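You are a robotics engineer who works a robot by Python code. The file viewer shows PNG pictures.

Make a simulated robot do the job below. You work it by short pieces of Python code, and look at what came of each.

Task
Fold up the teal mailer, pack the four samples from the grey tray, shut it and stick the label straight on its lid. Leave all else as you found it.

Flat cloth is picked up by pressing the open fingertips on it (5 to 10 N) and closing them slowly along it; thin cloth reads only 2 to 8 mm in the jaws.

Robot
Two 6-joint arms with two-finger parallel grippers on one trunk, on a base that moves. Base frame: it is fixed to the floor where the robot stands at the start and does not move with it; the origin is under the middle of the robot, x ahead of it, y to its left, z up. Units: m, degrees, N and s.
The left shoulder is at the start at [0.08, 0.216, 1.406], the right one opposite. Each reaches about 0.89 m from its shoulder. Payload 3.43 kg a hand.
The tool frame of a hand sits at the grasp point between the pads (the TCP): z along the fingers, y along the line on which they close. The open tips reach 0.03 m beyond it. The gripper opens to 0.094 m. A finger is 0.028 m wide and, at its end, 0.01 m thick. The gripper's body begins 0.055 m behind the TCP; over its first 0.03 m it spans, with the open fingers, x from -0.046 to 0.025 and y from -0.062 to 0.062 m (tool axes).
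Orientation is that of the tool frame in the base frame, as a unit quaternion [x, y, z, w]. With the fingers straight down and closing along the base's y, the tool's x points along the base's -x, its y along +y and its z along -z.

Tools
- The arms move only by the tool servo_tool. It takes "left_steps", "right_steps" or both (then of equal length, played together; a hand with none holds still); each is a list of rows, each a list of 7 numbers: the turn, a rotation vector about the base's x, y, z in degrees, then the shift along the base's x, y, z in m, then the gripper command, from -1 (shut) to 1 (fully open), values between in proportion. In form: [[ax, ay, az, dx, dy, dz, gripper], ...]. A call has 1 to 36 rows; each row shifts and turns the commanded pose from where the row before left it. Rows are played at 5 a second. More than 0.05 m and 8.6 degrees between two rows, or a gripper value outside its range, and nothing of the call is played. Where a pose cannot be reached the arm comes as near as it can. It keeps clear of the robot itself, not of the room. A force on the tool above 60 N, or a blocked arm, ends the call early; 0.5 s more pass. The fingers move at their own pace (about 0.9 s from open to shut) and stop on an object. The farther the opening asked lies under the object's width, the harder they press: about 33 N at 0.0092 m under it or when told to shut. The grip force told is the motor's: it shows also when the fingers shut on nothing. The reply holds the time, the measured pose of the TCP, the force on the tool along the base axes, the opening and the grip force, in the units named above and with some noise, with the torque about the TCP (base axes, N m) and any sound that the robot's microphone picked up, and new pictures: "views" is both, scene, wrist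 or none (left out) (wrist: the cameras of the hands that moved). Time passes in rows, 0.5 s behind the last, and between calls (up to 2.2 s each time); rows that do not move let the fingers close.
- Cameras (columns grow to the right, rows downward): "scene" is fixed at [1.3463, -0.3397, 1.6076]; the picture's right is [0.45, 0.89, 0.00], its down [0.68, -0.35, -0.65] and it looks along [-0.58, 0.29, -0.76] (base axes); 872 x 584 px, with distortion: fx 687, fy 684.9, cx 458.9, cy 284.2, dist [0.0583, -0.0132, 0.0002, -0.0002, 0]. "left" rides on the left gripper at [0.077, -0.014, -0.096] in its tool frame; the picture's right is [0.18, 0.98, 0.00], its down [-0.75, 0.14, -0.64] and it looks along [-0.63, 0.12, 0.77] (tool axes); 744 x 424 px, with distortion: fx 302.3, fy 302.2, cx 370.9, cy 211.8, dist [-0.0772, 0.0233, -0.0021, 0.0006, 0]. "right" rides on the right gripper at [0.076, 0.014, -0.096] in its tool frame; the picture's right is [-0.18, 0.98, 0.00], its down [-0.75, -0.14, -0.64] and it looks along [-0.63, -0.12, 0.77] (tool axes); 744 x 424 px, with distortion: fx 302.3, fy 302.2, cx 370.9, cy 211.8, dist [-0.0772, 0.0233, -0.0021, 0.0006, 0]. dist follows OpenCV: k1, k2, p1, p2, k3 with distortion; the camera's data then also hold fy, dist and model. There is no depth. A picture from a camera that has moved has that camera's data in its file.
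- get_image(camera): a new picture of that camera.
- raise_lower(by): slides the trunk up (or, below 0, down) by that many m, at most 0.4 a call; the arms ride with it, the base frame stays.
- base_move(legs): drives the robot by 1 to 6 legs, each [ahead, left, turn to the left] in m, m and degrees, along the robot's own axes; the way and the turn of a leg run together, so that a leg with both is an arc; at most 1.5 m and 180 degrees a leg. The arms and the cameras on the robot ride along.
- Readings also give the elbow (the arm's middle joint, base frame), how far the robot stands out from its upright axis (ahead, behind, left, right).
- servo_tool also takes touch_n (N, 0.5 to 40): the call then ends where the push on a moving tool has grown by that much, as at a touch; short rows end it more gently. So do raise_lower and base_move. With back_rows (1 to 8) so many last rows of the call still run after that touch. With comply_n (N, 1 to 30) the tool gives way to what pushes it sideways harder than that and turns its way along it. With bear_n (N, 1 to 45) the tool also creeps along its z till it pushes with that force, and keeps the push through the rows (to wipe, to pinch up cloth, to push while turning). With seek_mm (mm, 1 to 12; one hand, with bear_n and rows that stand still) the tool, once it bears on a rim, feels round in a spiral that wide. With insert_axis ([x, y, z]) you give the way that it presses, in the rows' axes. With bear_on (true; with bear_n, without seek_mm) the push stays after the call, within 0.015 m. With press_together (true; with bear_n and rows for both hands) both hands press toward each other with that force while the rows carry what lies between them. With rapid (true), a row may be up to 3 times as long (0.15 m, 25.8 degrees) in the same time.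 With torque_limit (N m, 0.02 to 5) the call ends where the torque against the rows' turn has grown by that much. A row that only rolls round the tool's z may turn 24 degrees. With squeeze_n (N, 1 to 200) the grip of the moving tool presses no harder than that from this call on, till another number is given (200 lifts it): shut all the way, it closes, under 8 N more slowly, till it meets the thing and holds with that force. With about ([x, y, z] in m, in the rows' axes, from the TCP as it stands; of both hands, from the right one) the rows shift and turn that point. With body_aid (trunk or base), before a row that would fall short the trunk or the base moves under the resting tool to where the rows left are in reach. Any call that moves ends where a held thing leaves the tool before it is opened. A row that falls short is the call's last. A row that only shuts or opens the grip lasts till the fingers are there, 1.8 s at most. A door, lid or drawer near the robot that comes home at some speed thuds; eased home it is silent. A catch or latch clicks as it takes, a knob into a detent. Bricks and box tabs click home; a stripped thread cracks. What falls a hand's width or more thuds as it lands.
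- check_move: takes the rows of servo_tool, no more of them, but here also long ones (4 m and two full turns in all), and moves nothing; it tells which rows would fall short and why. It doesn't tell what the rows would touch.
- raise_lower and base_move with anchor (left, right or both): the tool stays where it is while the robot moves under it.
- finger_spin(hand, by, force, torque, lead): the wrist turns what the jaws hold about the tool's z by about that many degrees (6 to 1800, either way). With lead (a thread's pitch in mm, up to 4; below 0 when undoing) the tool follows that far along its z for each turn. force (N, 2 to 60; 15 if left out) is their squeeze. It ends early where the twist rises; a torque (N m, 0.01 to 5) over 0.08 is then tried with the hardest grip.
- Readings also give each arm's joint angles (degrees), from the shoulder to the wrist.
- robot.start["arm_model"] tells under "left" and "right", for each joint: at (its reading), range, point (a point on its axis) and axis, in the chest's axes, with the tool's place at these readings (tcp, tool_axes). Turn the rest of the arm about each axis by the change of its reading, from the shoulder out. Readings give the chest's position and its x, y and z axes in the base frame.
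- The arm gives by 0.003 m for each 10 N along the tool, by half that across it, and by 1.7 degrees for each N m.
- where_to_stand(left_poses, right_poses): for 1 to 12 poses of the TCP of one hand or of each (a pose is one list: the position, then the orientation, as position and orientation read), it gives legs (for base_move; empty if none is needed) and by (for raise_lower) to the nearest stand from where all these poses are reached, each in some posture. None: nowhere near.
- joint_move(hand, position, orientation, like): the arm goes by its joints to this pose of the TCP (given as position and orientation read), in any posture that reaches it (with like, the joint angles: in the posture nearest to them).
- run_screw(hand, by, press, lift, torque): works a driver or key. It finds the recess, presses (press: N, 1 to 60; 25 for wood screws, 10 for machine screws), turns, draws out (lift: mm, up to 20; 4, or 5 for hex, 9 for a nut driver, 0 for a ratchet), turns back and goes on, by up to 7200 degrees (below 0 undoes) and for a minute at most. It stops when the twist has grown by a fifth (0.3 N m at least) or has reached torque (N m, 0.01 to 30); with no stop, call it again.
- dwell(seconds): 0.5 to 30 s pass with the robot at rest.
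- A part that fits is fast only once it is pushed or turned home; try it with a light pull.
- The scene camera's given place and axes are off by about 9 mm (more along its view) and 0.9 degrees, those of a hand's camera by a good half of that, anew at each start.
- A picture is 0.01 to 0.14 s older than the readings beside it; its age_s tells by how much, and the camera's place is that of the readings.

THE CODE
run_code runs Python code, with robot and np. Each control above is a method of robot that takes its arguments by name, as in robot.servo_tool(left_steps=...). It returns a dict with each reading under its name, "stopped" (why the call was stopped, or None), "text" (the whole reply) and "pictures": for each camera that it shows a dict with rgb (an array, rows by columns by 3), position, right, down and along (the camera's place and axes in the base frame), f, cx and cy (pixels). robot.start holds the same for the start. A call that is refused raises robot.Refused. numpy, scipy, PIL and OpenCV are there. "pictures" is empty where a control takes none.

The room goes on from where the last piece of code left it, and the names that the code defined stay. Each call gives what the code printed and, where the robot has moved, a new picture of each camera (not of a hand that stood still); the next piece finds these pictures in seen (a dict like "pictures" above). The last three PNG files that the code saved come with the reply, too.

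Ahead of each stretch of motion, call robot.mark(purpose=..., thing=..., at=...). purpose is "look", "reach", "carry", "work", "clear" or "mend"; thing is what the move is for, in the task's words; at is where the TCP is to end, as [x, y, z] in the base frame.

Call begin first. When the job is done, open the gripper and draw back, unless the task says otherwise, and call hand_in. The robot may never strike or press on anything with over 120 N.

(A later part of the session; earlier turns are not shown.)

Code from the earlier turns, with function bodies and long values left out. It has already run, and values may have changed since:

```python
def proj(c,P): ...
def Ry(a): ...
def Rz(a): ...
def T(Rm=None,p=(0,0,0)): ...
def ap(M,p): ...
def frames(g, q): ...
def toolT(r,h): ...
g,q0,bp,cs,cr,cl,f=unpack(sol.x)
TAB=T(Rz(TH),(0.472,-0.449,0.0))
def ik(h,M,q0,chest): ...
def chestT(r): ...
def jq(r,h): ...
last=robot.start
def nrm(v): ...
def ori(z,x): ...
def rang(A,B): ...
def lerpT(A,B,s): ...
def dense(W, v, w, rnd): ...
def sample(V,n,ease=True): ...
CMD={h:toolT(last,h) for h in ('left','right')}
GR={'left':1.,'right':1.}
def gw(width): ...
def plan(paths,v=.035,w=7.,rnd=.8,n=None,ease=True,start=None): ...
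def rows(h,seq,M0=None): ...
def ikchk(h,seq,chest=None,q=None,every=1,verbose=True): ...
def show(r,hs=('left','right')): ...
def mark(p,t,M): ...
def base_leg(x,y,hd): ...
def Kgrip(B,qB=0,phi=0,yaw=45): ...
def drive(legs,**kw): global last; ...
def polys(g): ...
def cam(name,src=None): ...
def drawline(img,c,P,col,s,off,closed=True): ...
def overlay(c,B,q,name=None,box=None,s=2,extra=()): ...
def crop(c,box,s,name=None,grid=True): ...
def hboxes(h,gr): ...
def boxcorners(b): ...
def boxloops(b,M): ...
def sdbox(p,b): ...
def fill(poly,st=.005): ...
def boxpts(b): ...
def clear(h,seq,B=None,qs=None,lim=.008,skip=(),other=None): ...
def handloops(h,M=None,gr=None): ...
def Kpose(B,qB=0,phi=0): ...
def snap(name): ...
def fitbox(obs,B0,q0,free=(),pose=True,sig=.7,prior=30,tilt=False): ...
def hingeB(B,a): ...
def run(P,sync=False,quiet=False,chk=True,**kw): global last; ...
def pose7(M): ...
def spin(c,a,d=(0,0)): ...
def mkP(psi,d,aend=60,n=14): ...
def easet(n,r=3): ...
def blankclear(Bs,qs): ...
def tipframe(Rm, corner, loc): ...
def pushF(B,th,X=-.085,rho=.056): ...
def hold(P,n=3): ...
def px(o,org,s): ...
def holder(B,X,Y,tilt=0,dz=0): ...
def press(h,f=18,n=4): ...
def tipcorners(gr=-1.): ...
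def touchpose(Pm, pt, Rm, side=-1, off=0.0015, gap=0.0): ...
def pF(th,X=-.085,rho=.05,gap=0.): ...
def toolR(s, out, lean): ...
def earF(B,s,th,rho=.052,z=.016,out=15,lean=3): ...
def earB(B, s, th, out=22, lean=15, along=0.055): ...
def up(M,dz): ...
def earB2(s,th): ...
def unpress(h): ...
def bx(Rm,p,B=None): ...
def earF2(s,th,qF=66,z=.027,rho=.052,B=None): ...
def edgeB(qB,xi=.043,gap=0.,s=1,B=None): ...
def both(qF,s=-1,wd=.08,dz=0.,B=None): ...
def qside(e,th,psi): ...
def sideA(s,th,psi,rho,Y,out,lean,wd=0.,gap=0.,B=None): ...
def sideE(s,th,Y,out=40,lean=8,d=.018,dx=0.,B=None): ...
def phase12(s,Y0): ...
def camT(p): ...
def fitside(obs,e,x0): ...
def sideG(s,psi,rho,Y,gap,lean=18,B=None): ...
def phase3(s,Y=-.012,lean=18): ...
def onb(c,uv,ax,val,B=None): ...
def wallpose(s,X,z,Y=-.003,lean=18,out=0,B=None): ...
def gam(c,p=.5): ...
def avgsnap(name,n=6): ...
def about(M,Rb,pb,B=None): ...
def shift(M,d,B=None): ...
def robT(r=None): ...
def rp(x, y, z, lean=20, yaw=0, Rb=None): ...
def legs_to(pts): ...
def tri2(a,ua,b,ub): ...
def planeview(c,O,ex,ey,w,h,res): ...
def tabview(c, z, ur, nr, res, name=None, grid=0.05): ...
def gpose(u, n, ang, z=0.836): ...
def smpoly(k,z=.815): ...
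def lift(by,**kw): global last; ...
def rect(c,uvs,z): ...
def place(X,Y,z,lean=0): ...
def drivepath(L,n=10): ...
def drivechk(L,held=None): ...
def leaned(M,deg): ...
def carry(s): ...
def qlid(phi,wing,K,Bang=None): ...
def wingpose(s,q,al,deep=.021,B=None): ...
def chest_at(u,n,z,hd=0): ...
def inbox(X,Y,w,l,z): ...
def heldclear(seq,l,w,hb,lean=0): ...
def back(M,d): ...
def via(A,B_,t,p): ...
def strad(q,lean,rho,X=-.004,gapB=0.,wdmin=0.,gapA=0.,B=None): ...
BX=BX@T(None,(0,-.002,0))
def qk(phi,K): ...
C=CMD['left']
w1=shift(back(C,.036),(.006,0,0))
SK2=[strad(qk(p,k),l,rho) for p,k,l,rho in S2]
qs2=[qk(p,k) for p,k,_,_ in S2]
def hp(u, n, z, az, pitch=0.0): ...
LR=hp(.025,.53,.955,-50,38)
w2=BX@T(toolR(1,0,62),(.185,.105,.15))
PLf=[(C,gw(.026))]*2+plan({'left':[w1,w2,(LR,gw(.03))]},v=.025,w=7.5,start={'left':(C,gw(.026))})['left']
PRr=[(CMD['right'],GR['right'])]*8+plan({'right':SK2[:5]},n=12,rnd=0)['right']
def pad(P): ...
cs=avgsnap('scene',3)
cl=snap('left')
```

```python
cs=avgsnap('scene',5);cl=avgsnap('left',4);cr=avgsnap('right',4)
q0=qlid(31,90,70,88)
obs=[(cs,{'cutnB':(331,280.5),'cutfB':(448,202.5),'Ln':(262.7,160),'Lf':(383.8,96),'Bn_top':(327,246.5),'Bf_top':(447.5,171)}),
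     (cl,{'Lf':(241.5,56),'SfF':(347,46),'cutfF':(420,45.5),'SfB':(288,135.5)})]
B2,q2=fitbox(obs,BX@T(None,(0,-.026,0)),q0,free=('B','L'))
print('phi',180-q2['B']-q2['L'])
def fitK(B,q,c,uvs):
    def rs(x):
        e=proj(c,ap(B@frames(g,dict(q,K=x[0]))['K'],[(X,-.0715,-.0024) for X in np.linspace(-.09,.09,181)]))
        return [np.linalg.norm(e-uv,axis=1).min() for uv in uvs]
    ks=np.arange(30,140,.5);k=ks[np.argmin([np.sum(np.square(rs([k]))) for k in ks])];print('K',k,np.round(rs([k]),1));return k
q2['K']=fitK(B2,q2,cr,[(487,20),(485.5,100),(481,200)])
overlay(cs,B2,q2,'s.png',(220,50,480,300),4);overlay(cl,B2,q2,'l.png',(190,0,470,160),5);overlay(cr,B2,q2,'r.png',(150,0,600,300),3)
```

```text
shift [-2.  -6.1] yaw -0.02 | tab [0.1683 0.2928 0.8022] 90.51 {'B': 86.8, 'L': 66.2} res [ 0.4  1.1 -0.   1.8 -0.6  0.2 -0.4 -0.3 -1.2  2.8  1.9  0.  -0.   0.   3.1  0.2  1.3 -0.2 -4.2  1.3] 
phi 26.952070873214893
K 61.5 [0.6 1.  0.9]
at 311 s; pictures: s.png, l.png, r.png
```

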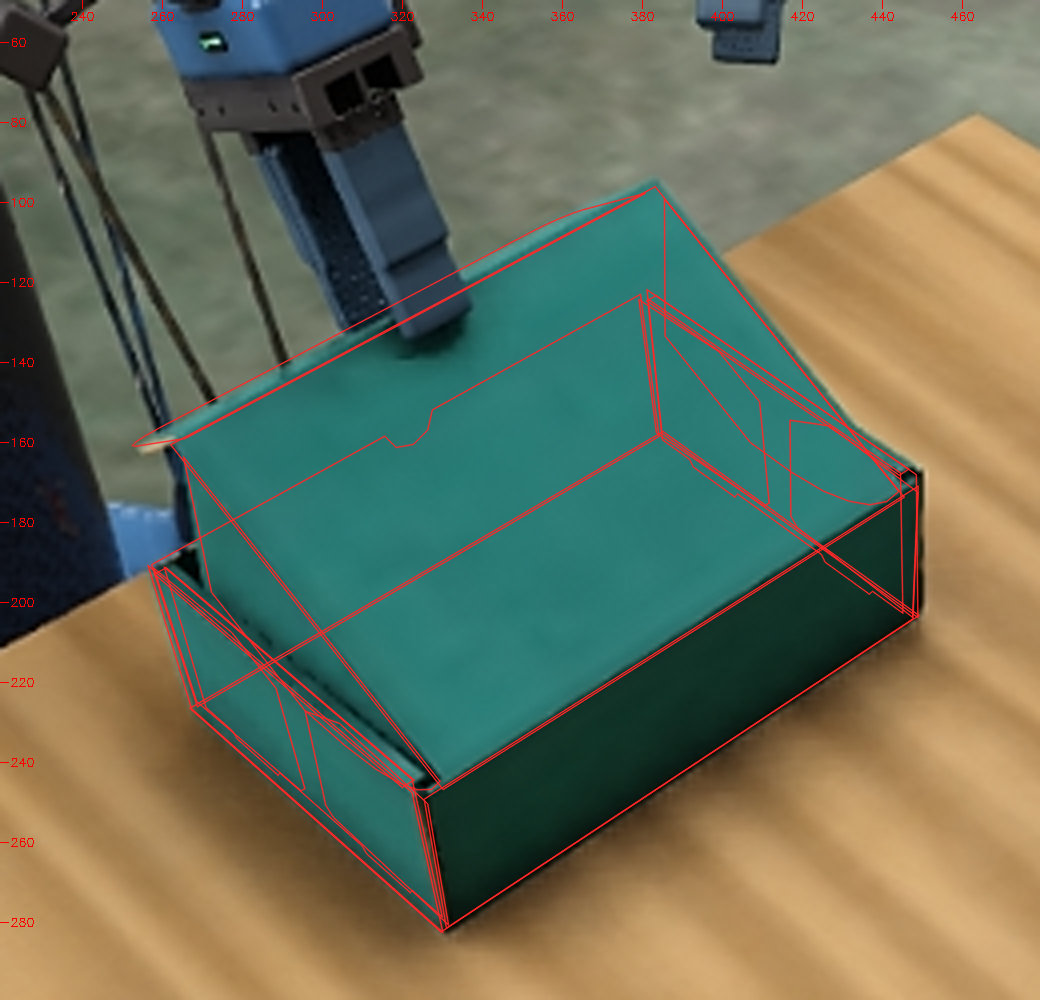

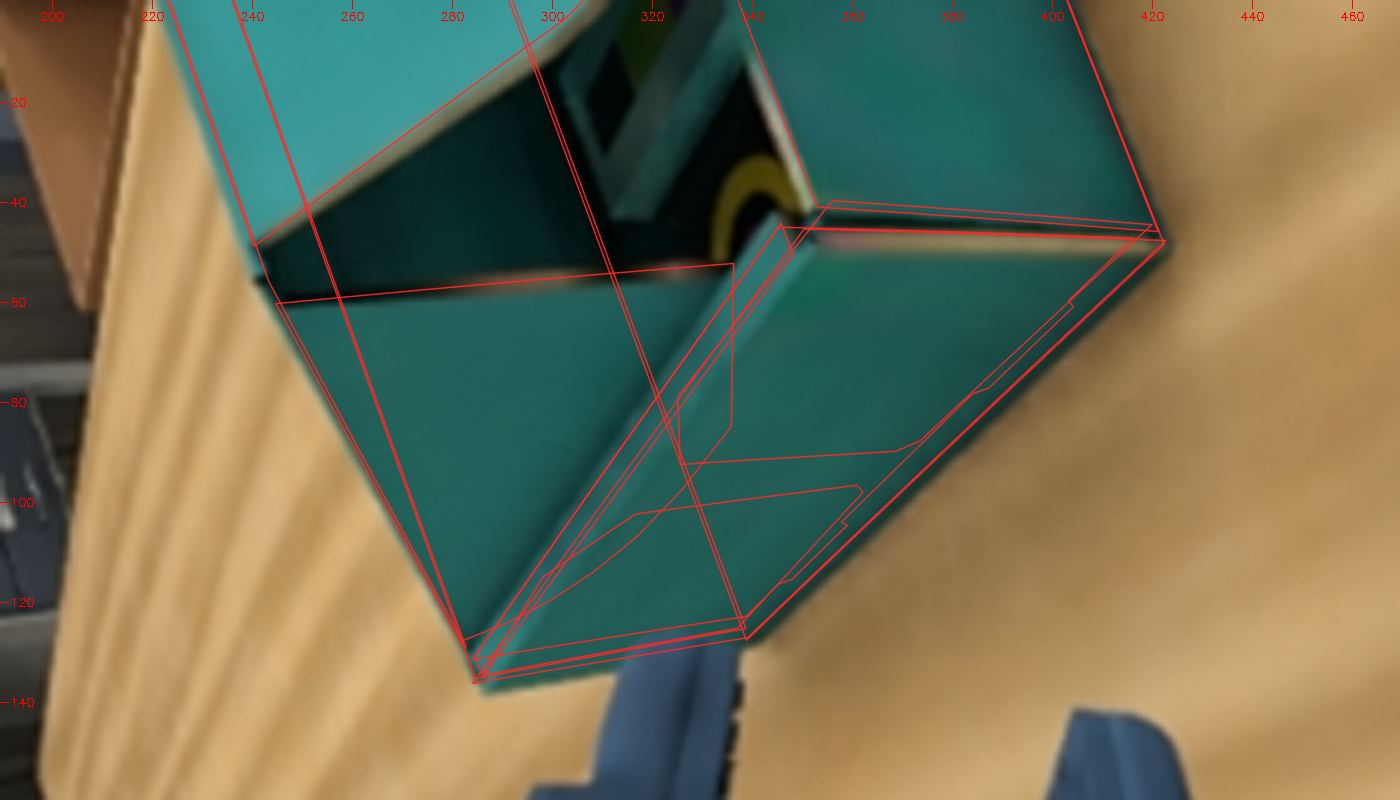

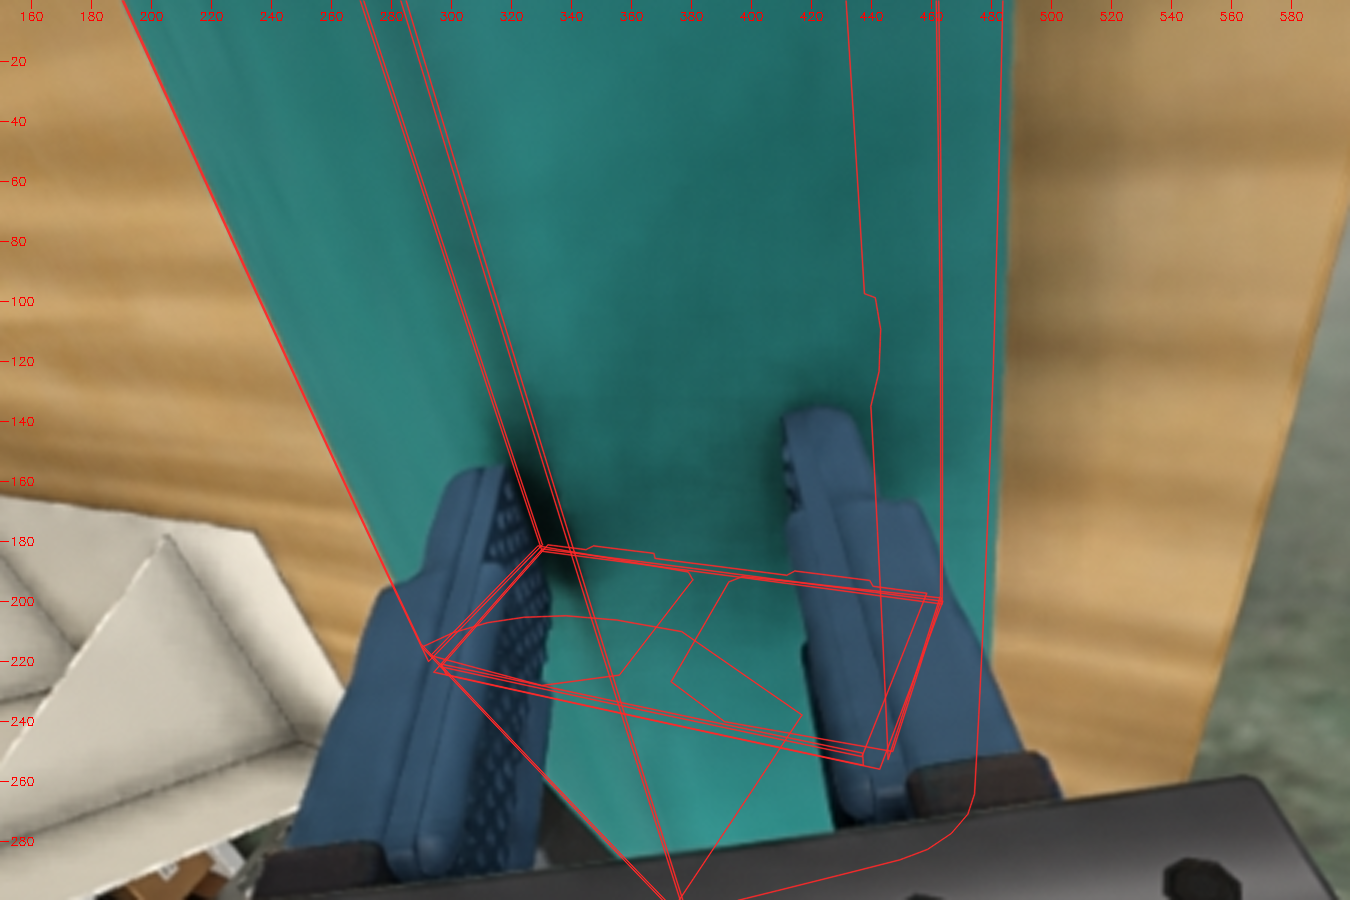

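```python
BX=B2;BXi=np.linalg.inv(BX);Q=dict(q2);Q['K']=62.5
Rh=toolR(1,13,10)
HL=BX@tipframe(Rh,(.1218,-.008,.0815+.0045),(0,-.010,.03))
w1=back(HL,.03);w1=shift(w1,(.008,0,0))
PLf=plan({'left':[(w1,-1.),(HL,-1.)]},v=.025,w=7)['left']
oth=(toolT(last,'right'),gw(.042))
clear('left',PLf,BX,Q,lim=.012,other=oth);clear('left',PLf[-1:],BX,qlid(34,90,100,88),lim=.012);ikchk('left',PLf)
mark('reach','left side wall of the mailer',HL)
r=run({'left':PLf})
print(ap(BXi@toolT(r,'left'),(0,-.01,.03)))
cl=snap('left');overlay(cl,BX,Q,'l.png',(200,0,520,280),3)
```

```text
left close: tip-/Tf 2@10, tip-/Sf 3@10, tip+/Sf 4@10, fin-/Wf 4@10, tip-/Wf 4@10, tip+/Tf 5@10, tip-/If 5@10, fin-/L 6@10, tip+/If 12@10, tip-/L 12@10
left close: tip-/Tf 2@0, tip-/Sf 3@0, tip+/Sf 4@0, fin-/Wf 4@0, tip-/Wf 4@0, tip+/Tf 5@0, tip-/If 5@0, fin-/L 8@0, body/L 9@0, body/Wf 10@0, tip+/If 12@0
left maxerr mm 0.0@9 min [ -6.  -8.  78.  11. -94.  10.] max [ 23.  22. 112.  48. -85.  21.] end [ -6.  22.  78.  11. -89.  10.] jump 6
stopped: None t 313.3
left tab [0.1675 0.4314 0.917 ] dev [-2.4  0.4  2.3] 0.6deg F(tab) [-0.2 -0.7  1. ] M [ 0.02 -0.02  0.04] w 0.0001 gf 26.1 q [ -6.  22.  79.  12. -89.   9.]
right tab [0.0886 0.2907 0.9689] dev [-2.4  0.7  2.5] 0.6deg F(tab) [-1.8  0.5  2.1] M [0.03 0.06 0.02] w 0.0419 gf 0.4 q [-28.   9. 104. -12. -90. -66.]
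  | left joints allow a turn about the tool's z of: [180.0, -160.0]
[ 0.122  -0.0056  0.0884]
at 313 s; pictures: scene, left, l.png
```

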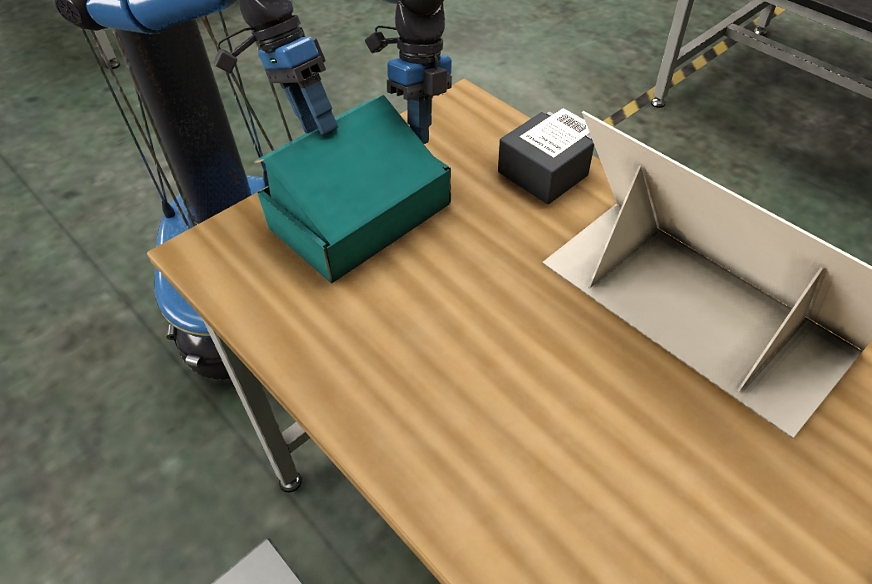

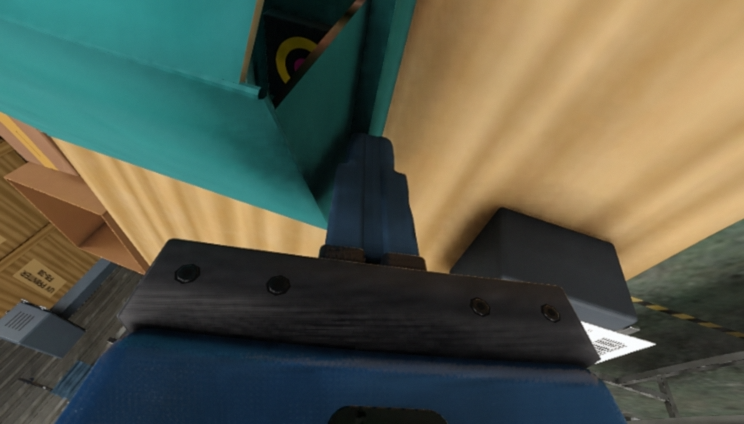

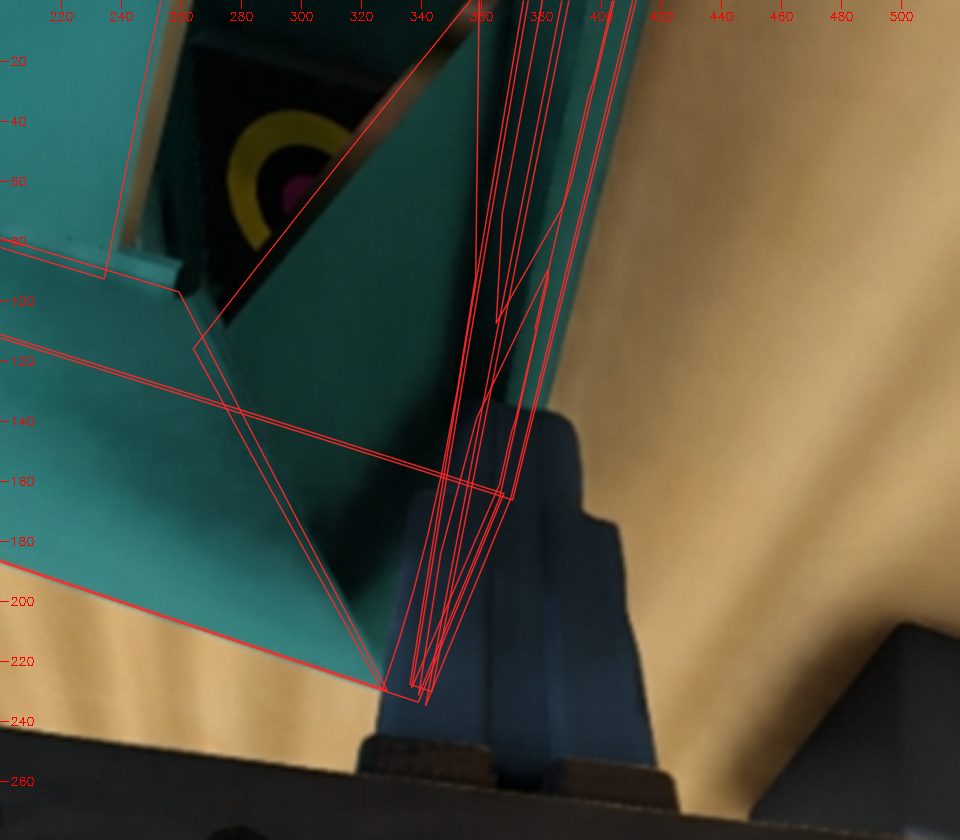

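```python
BX=BX@T(None,(.001,0,0));BXi=np.linalg.inv(BX)
CMD['left']=toolT(last,'left');M=shift(CMD['left'],(.0018,0,-.003))
mark('work','left side wall of the mailer',M)
r=run({'left':[(lerpT(CMD['left'],M,.6),-1.)]+[(M,-1.)]*6},bear_n=22,bear_on=True,sync=True,chk=False)
print(ap(BXi@toolT(r,'left'),(0,-.01,.03)))
Mr=toolT(r,'right');F=frames(g,Q)
for sgn in (1,-1): print('tip in K frame',ap(np.linalg.inv(BX@F['K'])@Mr,(0,sgn*(.021+.005),.03)).round(4),'in L frame',ap(np.linalg.inv(BX@F['L'])@Mr,(0,sgn*.021,.03)).round(4))
cs=avgsnap('scene',3);overlay(cs,BX,Q,'s.png',(220,50,480,300),4)
```

```text
stopped: None t 314.8
left tab [0.1688 0.4308 0.9089] dev [ 1.3 -2.4 -5.1] 0.5deg F(tab) [-5.6  1.7 21.7] M [-0.21  0.32 -0.1 ] w 0.0001 gf 25.9 q [ -6.  22.  77.  12. -88.   9.]
right tab [0.0858 0.2902 0.9685] dev [-5.2  0.2  2.1] 0.2deg F(tab) [-1.5  0.8  1.9] M [0.05 0.05 0.01] w 0.0416 gf 0.5 q [-28.   9. 104. -12. -89. -66.]
  | left_mean force: [-5.65, -0.17, 19.32]
  | right_mean force: [-0.58, -0.1, 1.91]
  | left joints allow a turn about the tool's z of: [180.0, -160.0]
[ 0.1202 -0.0068  0.0804]
tip in K frame [-0.0028 -0.0413 -0.004 ] in L frame [-0.0028 -0.1806  0.0308]
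tip in K frame [-0.0029  0.0101  0.0038] in L frame [-0.0029 -0.1558 -0.0031]
at 315 s; pictures: scene, left, s.png
```

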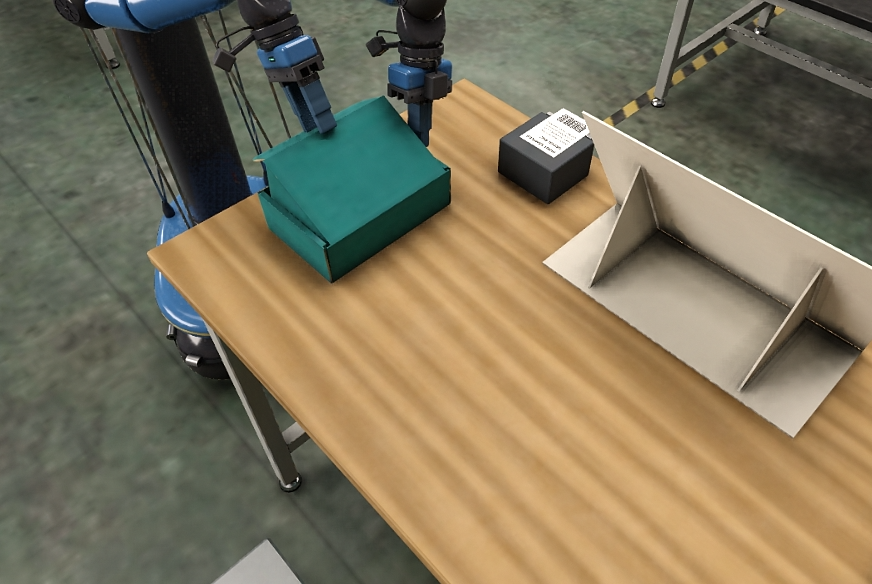

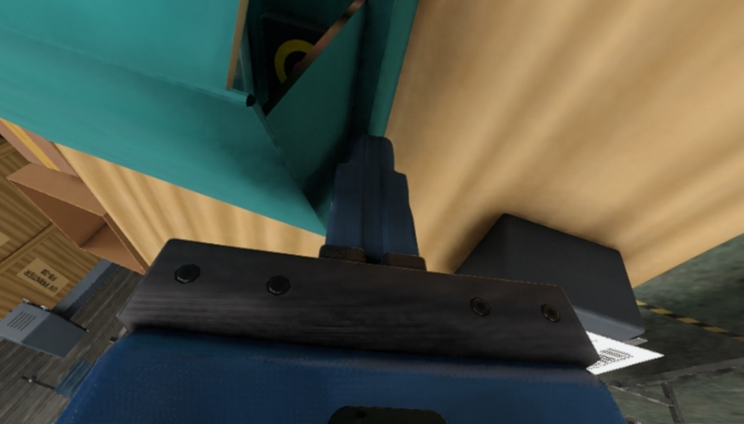

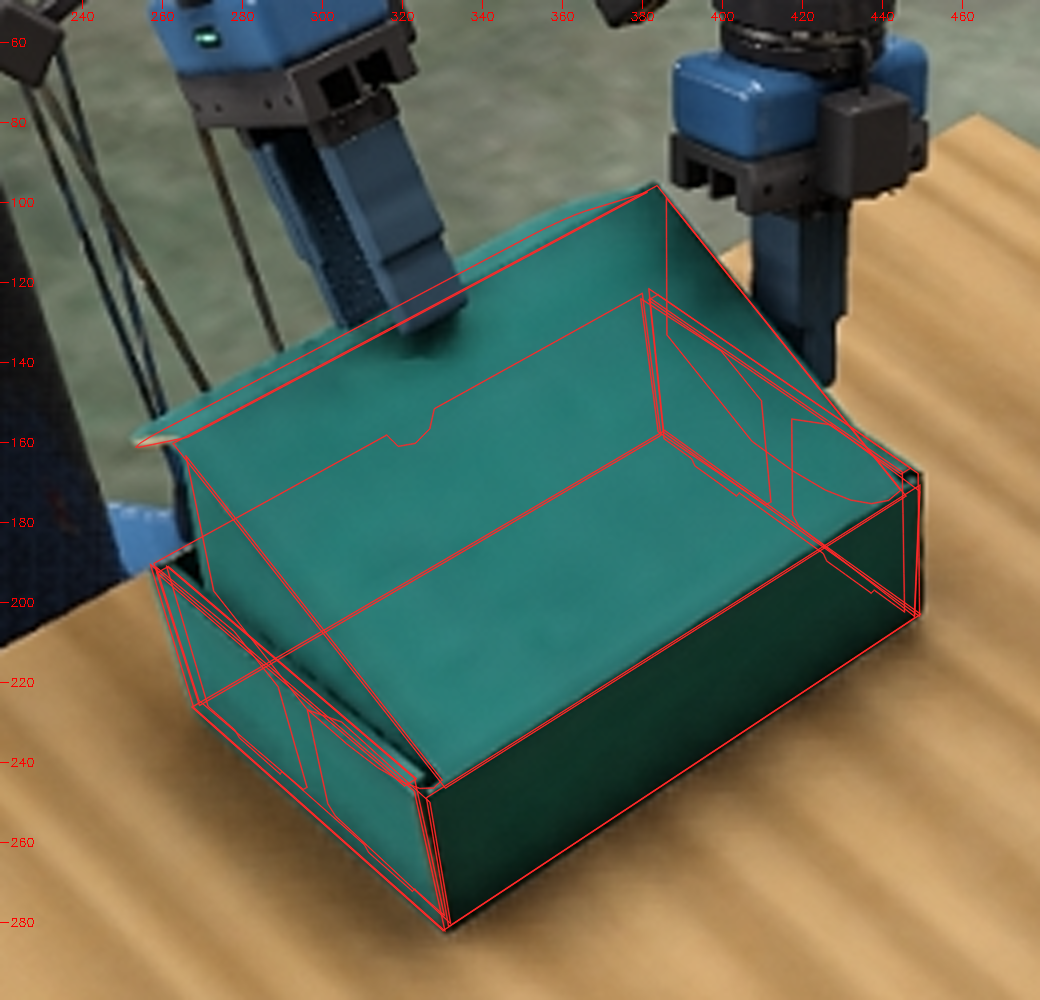

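```python
def qk(phi,K): return qlid(phi,90,K,87)
CMD['right']=toolT(last,'right')
S3=[(27.5,66,27,.042,.005),(28.5,76,27,.0425,.007),(30.5,88,28,.043,.007),(32,100,29,.043,.007),(31.5,113,30,.043,.004)]
SK3=[strad(qk(p,k),l,rho,X=-.003,gapB=gb,wdmin=.05) for p,k,l,rho,gb in S3];qs3=[qk(p,k) for p,k,*_ in S3]
print((BXi@CMD['right'])[:3,3])
for (M,gr),q in zip(SK3,qs3): print((BXi@M)[:3,3].round(4),round((gr+1)*.047,4),'tip',ap(frames(g,q)['K'],(0,-.0715,-.0024)).round(3))
clear('right',SK3,BX,qs3,lim=.012,skip=('K','L'),other=(CMD['left'],-1.));ikchk('right',SK3)
P=plan({'right':SK3},n=11,rnd=0)
mark('work','tuck flap of the mailer lid',SK3[-1][0])
r=run(P)
cr=snap('right');cs=avgsnap('scene',3);cl=snap('left')
overlay(cs,BX,qs3[-1],'s.png',(220,50,480,300),4);overlay(cr,BX,qs3[-1],'r.png',(150,0,600,300),3)
```

```text
[-0.0028  0.0825  0.1663]
[-0.003   0.0776  0.1668] 0.05 tip [0.    0.113 0.107]
[-0.003   0.0708  0.1654] 0.0552 tip [0.    0.104 0.101]
[-0.003   0.0637  0.1657] 0.0562 tip [0.    0.092 0.098]
[-0.003   0.0567  0.1652] 0.0553 tip [0.    0.078 0.095]
[-0.003   0.0518  0.1591] 0.0501 tip [0.    0.063 0.089]
right close: none
right maxerr mm 0.0@2 min [-28.  10.  99. -12. -89. -66.] max [-27.  11. 104. -11. -83. -66.] end [-27.  11.  99. -12. -83. -66.] jump 2
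stopped: None t 317.6
left tab [0.1692 0.4299 0.909 ] dev [ 0.3 -0.9  0.1] 0.3deg F(tab) [-2.4  2.6 22.5] M [-0.18  0.26 -0.06] w 0.0001 gf 25.5 q [ -6.  23.  76.  12. -87.   9.]
right tab [0.1152 0.29   0.9605] dev [-1.4 -0.3 -0.8] 0.6deg F(tab) [-5.1 -1.3  2.4] M [-0.01  0.23  0.07] w 0.0505 gf 1.7 q [-27.  12.  99. -12. -84. -66.]
  | right joints allow a turn about the tool's z of: [230.0, -100.0]
at 318 s; pictures: scene, right, s.png, r.png
```

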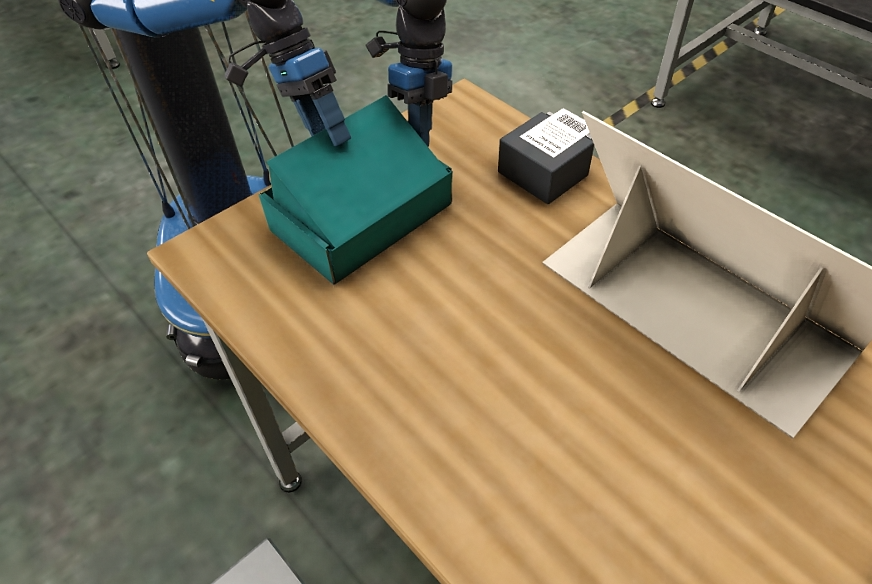

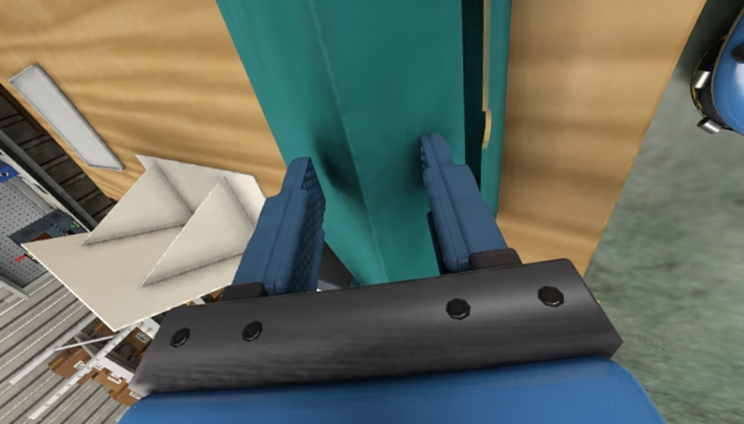

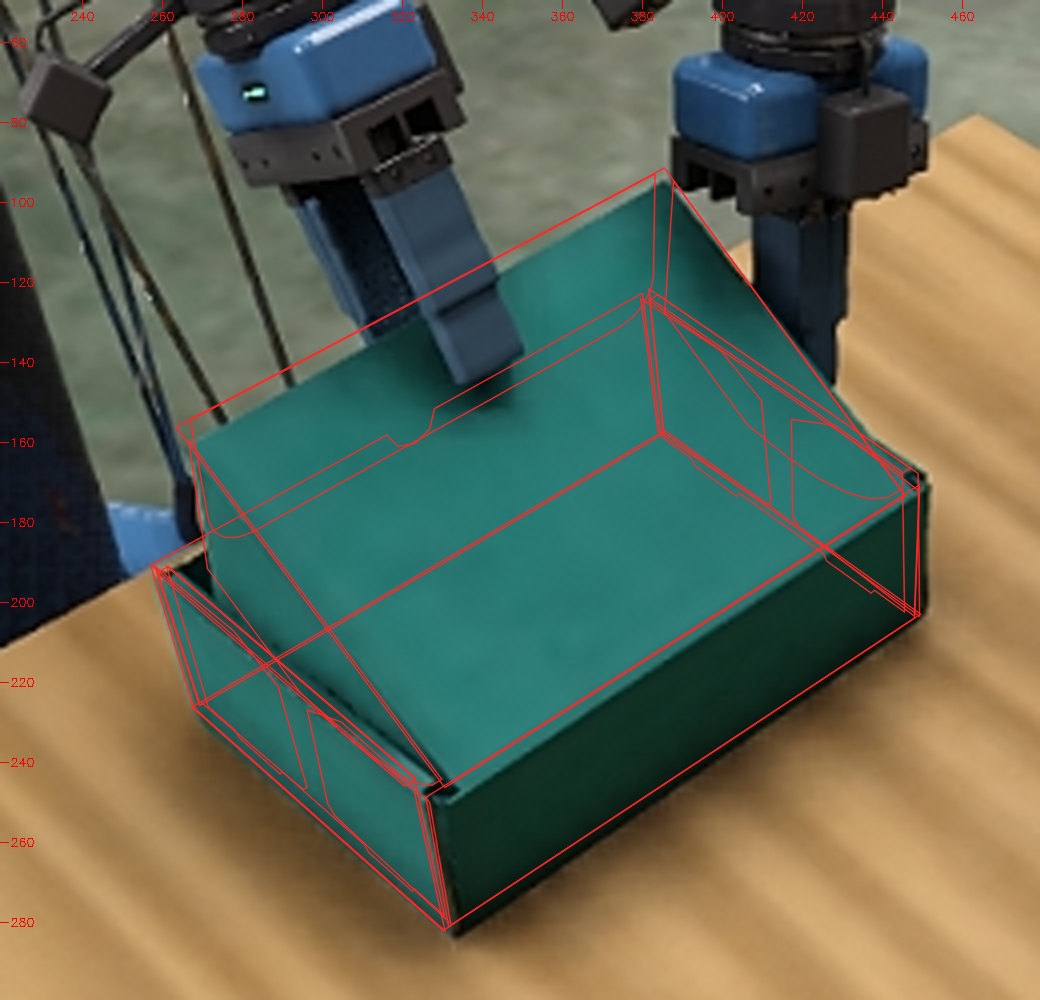

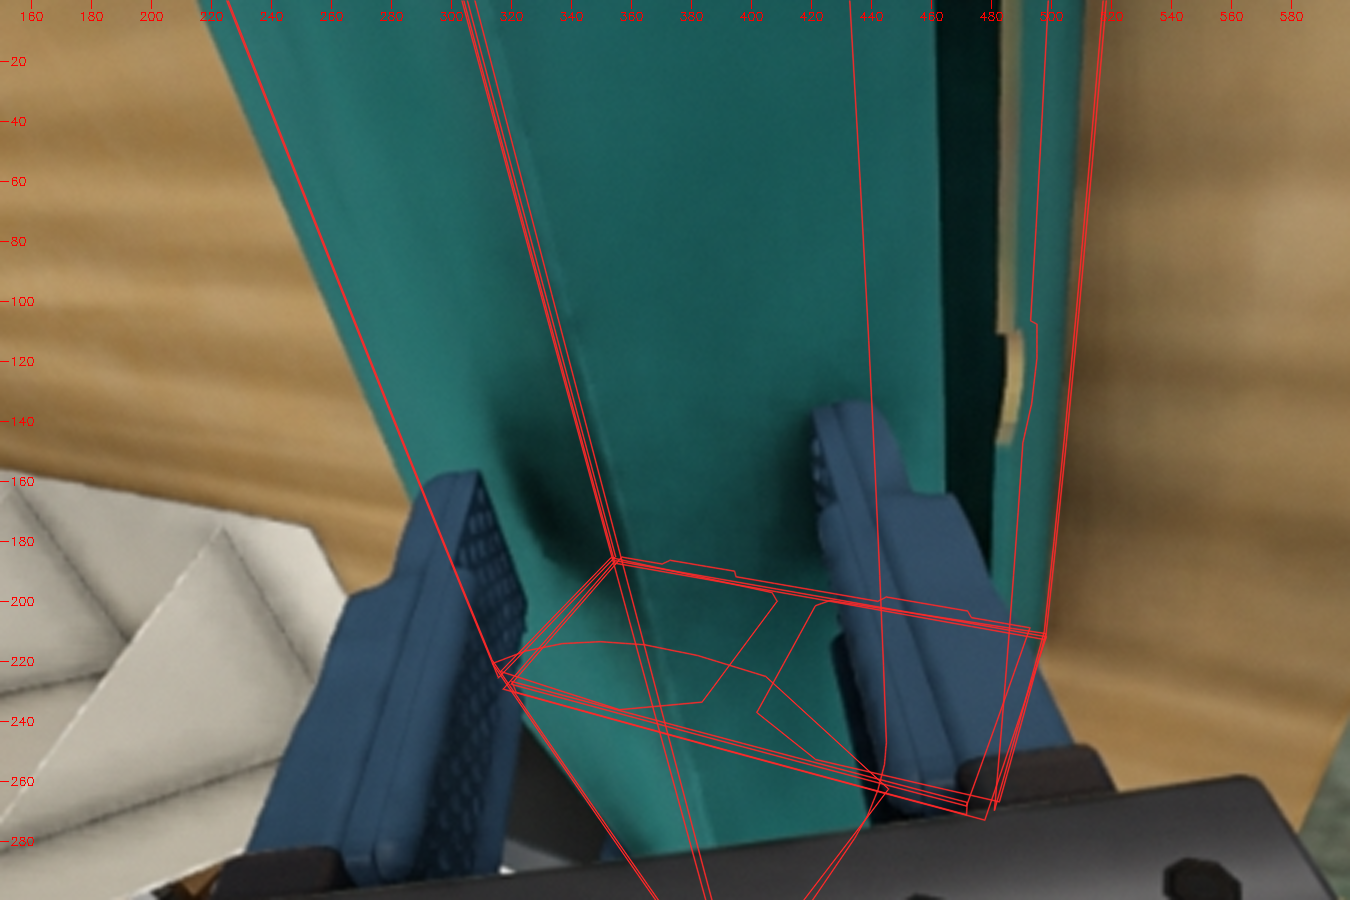

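```python
obs=[(cs,{'cutnB':(333,281.5),'cutfB':(449.3,203.2),'Ln':(267,161),'Lf':(386,97),'Bn_top':(331.5,249),'Bf_top':(450,172.5)})]
B2,q2=fitbox(obs,BX@T(None,(0,-.003,0)),qlid(29,90,102,86),free=('B','L'),pose=(.001,.002,.4))
phi=180-q2['B']-q2['L'];print('phi',phi)
q2['K']=fitK(B2,q2,cr,[(461.5,20),(463.5,100),(464.5,150)])
for uv in ((483,20),(483,100)): print('F top',onb(cr,uv,2,.076,B2))
print('tip',ap(frames(g,q2)['K'],(0,-.0715,-.0024)))
Mr=toolT(last,'right');F=frames(g,q2)
print('A in K',ap(np.linalg.inv(B2@F['K'])@Mr,(0,.0253,.03)).round(4),'B in L',ap(np.linalg.inv(B2@F['L'])@Mr,(0,-.0253,.03)).round(4))
BX=B2;BXi=np.linalg.inv(BX);Q=dict(q2)
```

```text
shift [1.1 1.9] yaw 0.25 | tab [0.1694 0.2949 0.8022] 90.77 {'B': 83.7, 'L': 69.2} res [ 0.3 -0.2 -0.   0.6 -1.4  0.6  0.3 -0.5 -1.8  1.7  2.5 -0.6] 
phi 27.076364626803596
K 103.0 [1.2 0.7 1.2]
F top [-0.0533  0.0799  0.076 ]
F top [-0.0161  0.0809  0.076 ]
tip [0.     0.0716 0.0797]
A in K [-0.0043 -0.0303 -0.0024] B in L [-0.0044 -0.1285 -0.0122]
at 318 s; pictures: none, as the robot has not moved
```

```python
def qk(phi,K,b=84): return qlid(phi,90,K,b)
CMD['right']=T(None,-np.array(last['right_ft_force'])*.00015)@toolT(last,'right')
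S4=[(26.5,105,30,.031,.003),(24,105,31,.031,0.),(20,105,33,.030,-.001),(15,104,35,.029,-.001)]
SK4=[strad(qk(p,k),l,rho,X=-.003,gapB=gb) for p,k,l,rho,gb in S4];qs4=[qk(p,k) for p,k,*_ in S4]
print((BXi@CMD['right'])[:3,3])
for (M,gr),q in zip(SK4,qs4): print((BXi@M)[:3,3].round(4),round((gr+1)*.047,4),'tip',ap(frames(g,q)['K'],(0,-.0715,-.0024)).round(3))
clear('right',SK4,BX,qs4,lim=.012,skip=('K','L'),other=(CMD['left'],-1.));ikchk('right',SK4)
P=plan({'right':SK4},n=10,rnd=0)
# the jaws lag the arm: give them their orders a row early
gs=[x[1] for x in P['right']];P['right']=[(M,gs[min(i+1,len(gs)-1)]) for i,(M,_) in enumerate(P['right'])]
mark('work','lid of the mailer',SK4[-1][0])
r=run(P)
cr=snap('right');cs=avgsnap('scene',3);cl=snap('left')
overlay(cs,BX,qs4[-1],'s.png',(220,50,480,300),4);overlay(cr,BX,qs4[-1],'r.png',(150,0,600,300),3)
```

```text
[-0.004   0.0535  0.1579]
[-0.003   0.0589  0.1563] 0.0393 tip [0.    0.07  0.078]
[-0.003   0.0626  0.1488] 0.0365 tip [0.    0.07  0.071]
[-0.003   0.0666  0.1385] 0.0351 tip [0.    0.069 0.059]
[-0.003   0.07    0.1257] 0.0356 tip [0.    0.068 0.046]
right close: none
right maxerr mm 0.0@3 min [-29.   6.  98. -16. -83. -66.] max [-27.  11.  99. -13. -73. -62.] end [-29.   6.  98. -16. -73. -62.] jump 4
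stopped: None t 319.9
left tab [0.1693 0.4298 0.9089] dev [ 0.4 -1.   0. ] 0.3deg F(tab) [-2.2  1.8 21.6] M [-0.11  0.27 -0.05] w 0.0001 gf 26.0 q [ -6.  23.  76.  12. -87.   9.]
right tab [0.1003 0.2915 0.931 ] dev [0.8 0.6 3.1] 0.8deg F(tab) [-5.  -0.9  2.9] M [-0.    0.03  0.  ] w 0.0362 gf 3.9 q [-29.   6.  99. -16. -72. -62.]
  | right joints allow a turn about the tool's z of: [230.0, -110.0]
at 320 s; pictures: scene, right, s.png, r.png
```

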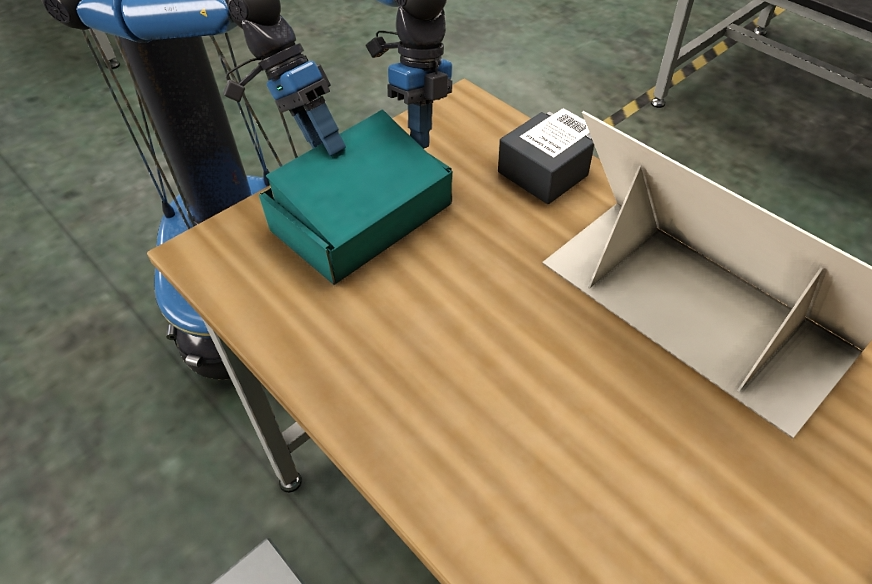

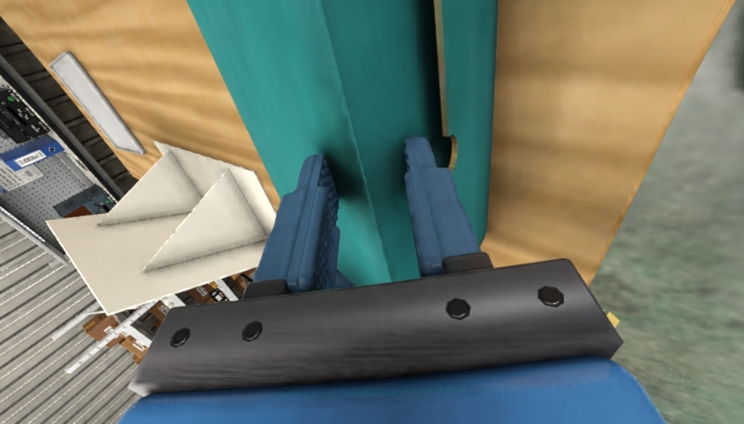

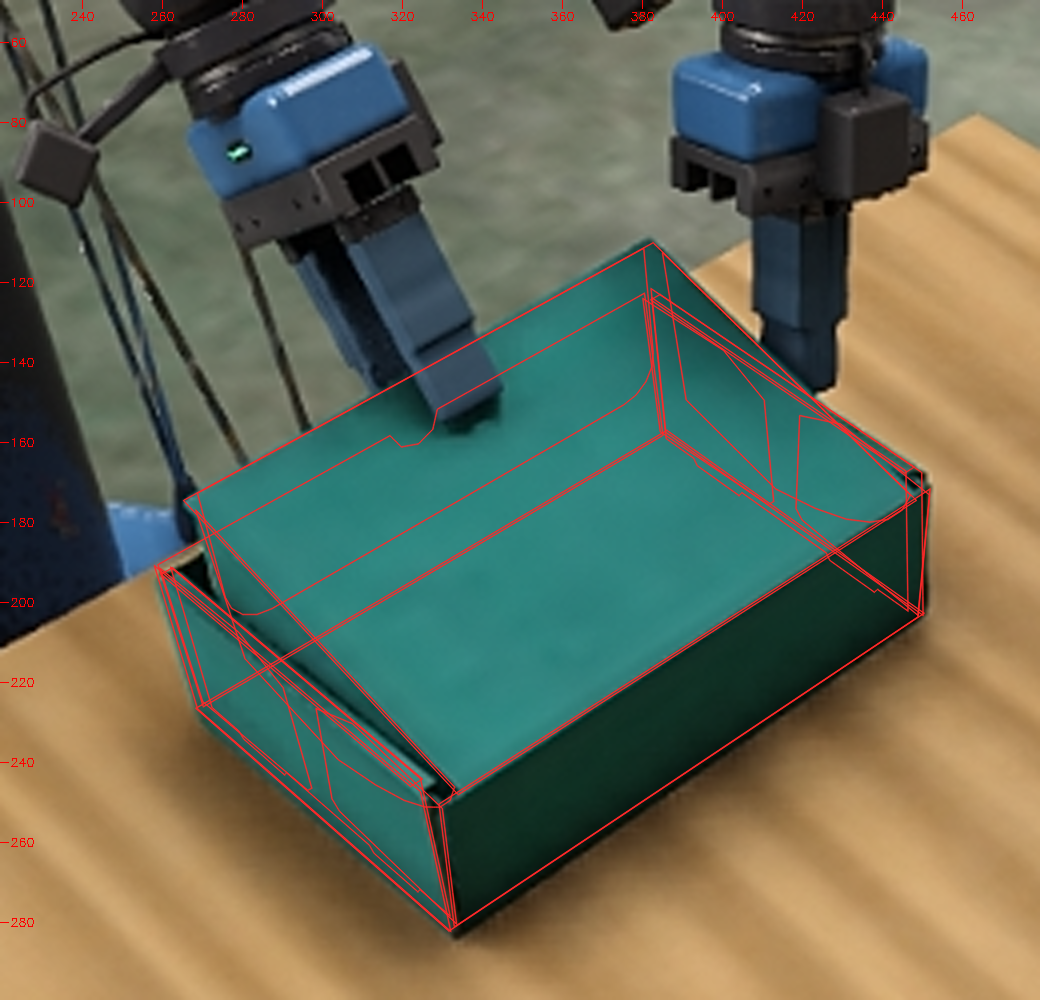

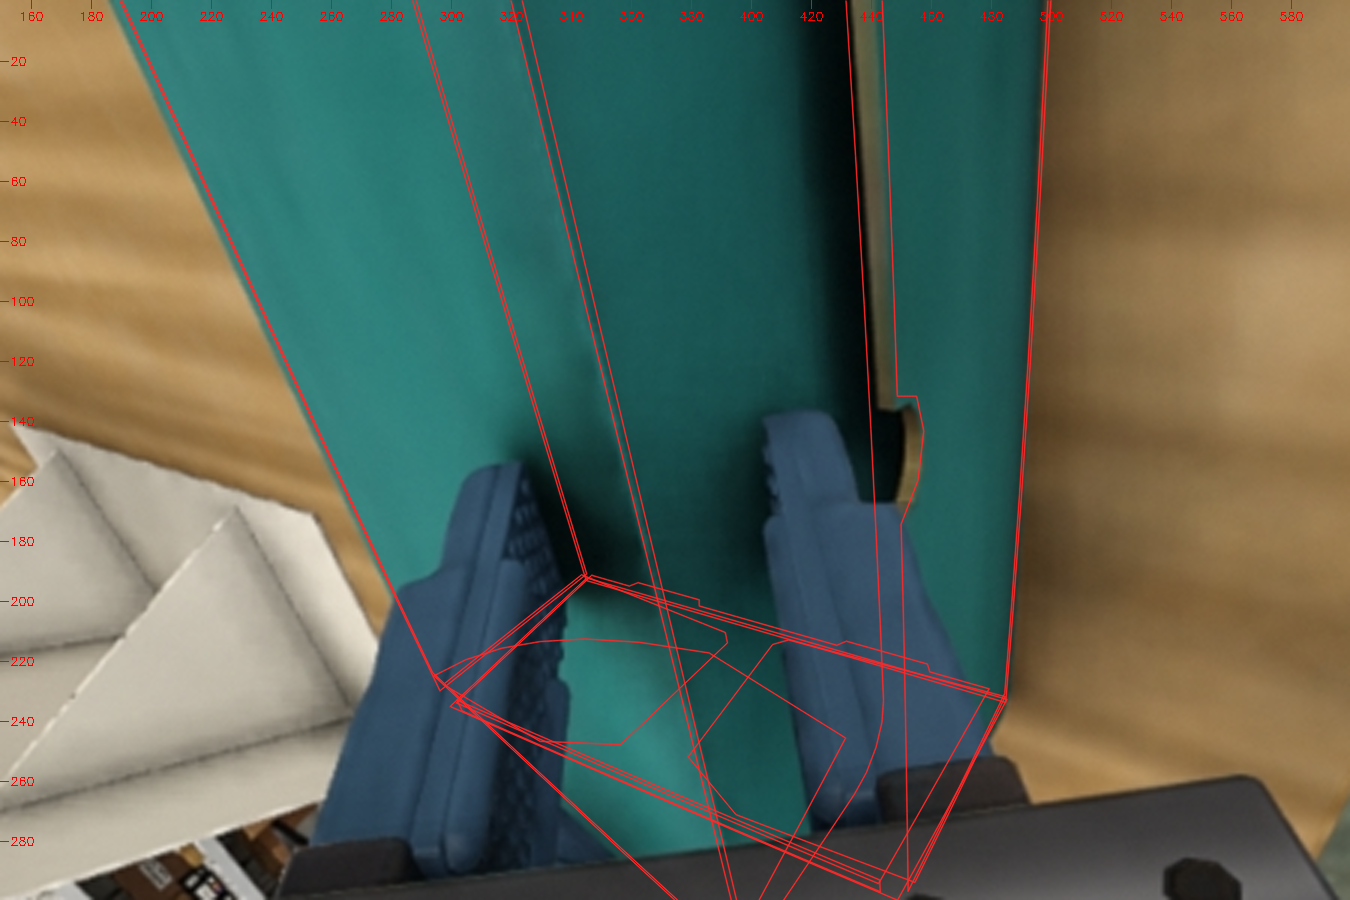

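```python
CMD['right']=T(None,-np.array(last['right_ft_force'])*.0002)@toolT(last,'right')
pB=ap(BXi@toolT(last,'right'),(0,-.0181,.03));print(pB)
def bkpose(p,lean,wd):
    t=np.radians(lean);z=np.array([0,-np.sin(t),-np.cos(t)])
    return (BX@tipframe(ori(z,(-1,0,0)),p,(0,-wd/2,.03)),gw(wd))
W5=[bkpose(pB+[0,0,.0005],26,.052),bkpose(pB+[0,.001,-.002],19,.066),bkpose((pB[0],pB[1]+.005,.094),16,.068),bkpose((pB[0],pB[1]+.007,.0745),15,.068)]
P=plan({'right':W5},n=12,rnd=.3)
gs=[x[1] for x in P['right']];P['right']=[(M,gs[min(i+1,len(gs)-1)]) for i,(M,_) in enumerate(P['right'])]
P=hold(P,2)
clear('right',P['right'],BX,qk(0,90),lim=.012,skip=('K','L','Wn','Wf'),other=(CMD['left'],-1.));ikchk('right',P['right'])
mark('work','lid of the mailer',W5[-1][0])
r=run(P)
print(ap(BXi@toolT(last,'right'),(0,-.034,.03)))
cr=snap('right');cs=avgsnap('scene',3);cl=snap('left')
overlay(cs,BX,qk(0,90,86),'s.png',(220,50,480,300),4)
```

```text
[-0.0023  0.0369  0.1151]
right close: tip+/F 10@3
right maxerr mm 0.0@7 min [-29.   6.  89. -16. -90. -66.] max [-26.  13.  98.  -6. -73. -62.] end [-26.  13.  89.  -6. -88. -66.] jump 3
stopped: None t 323.2
left tab [0.1694 0.4298 0.9089] dev [ 0.5 -1.   0. ] 0.3deg F(tab) [-4.3  2.3 22.2] M [-0.17  0.33 -0.04] w 0.0001 gf 25.7 q [ -6.  23.  76.  12. -87.   9.]
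right tab [0.087  0.2912 0.897 ] dev [ 2.  -0.2  0.1] 0.7deg F(tab) [2.2 0.2 5.3] M [-0.04 -0.2   0.05] w 0.0685 gf 1.5 q [-26.  13.  89.  -6. -88. -66.]
  | left_mean force: [-4.48, 0.49, 22.6]
  | right_mean force: [1.65, 1.11, 4.03]
  | right joints allow a turn about the tool's z of: [230.0, -100.0]
[-0.0026  0.0417  0.075 ]
at 323 s; pictures: scene, right, s.png
```

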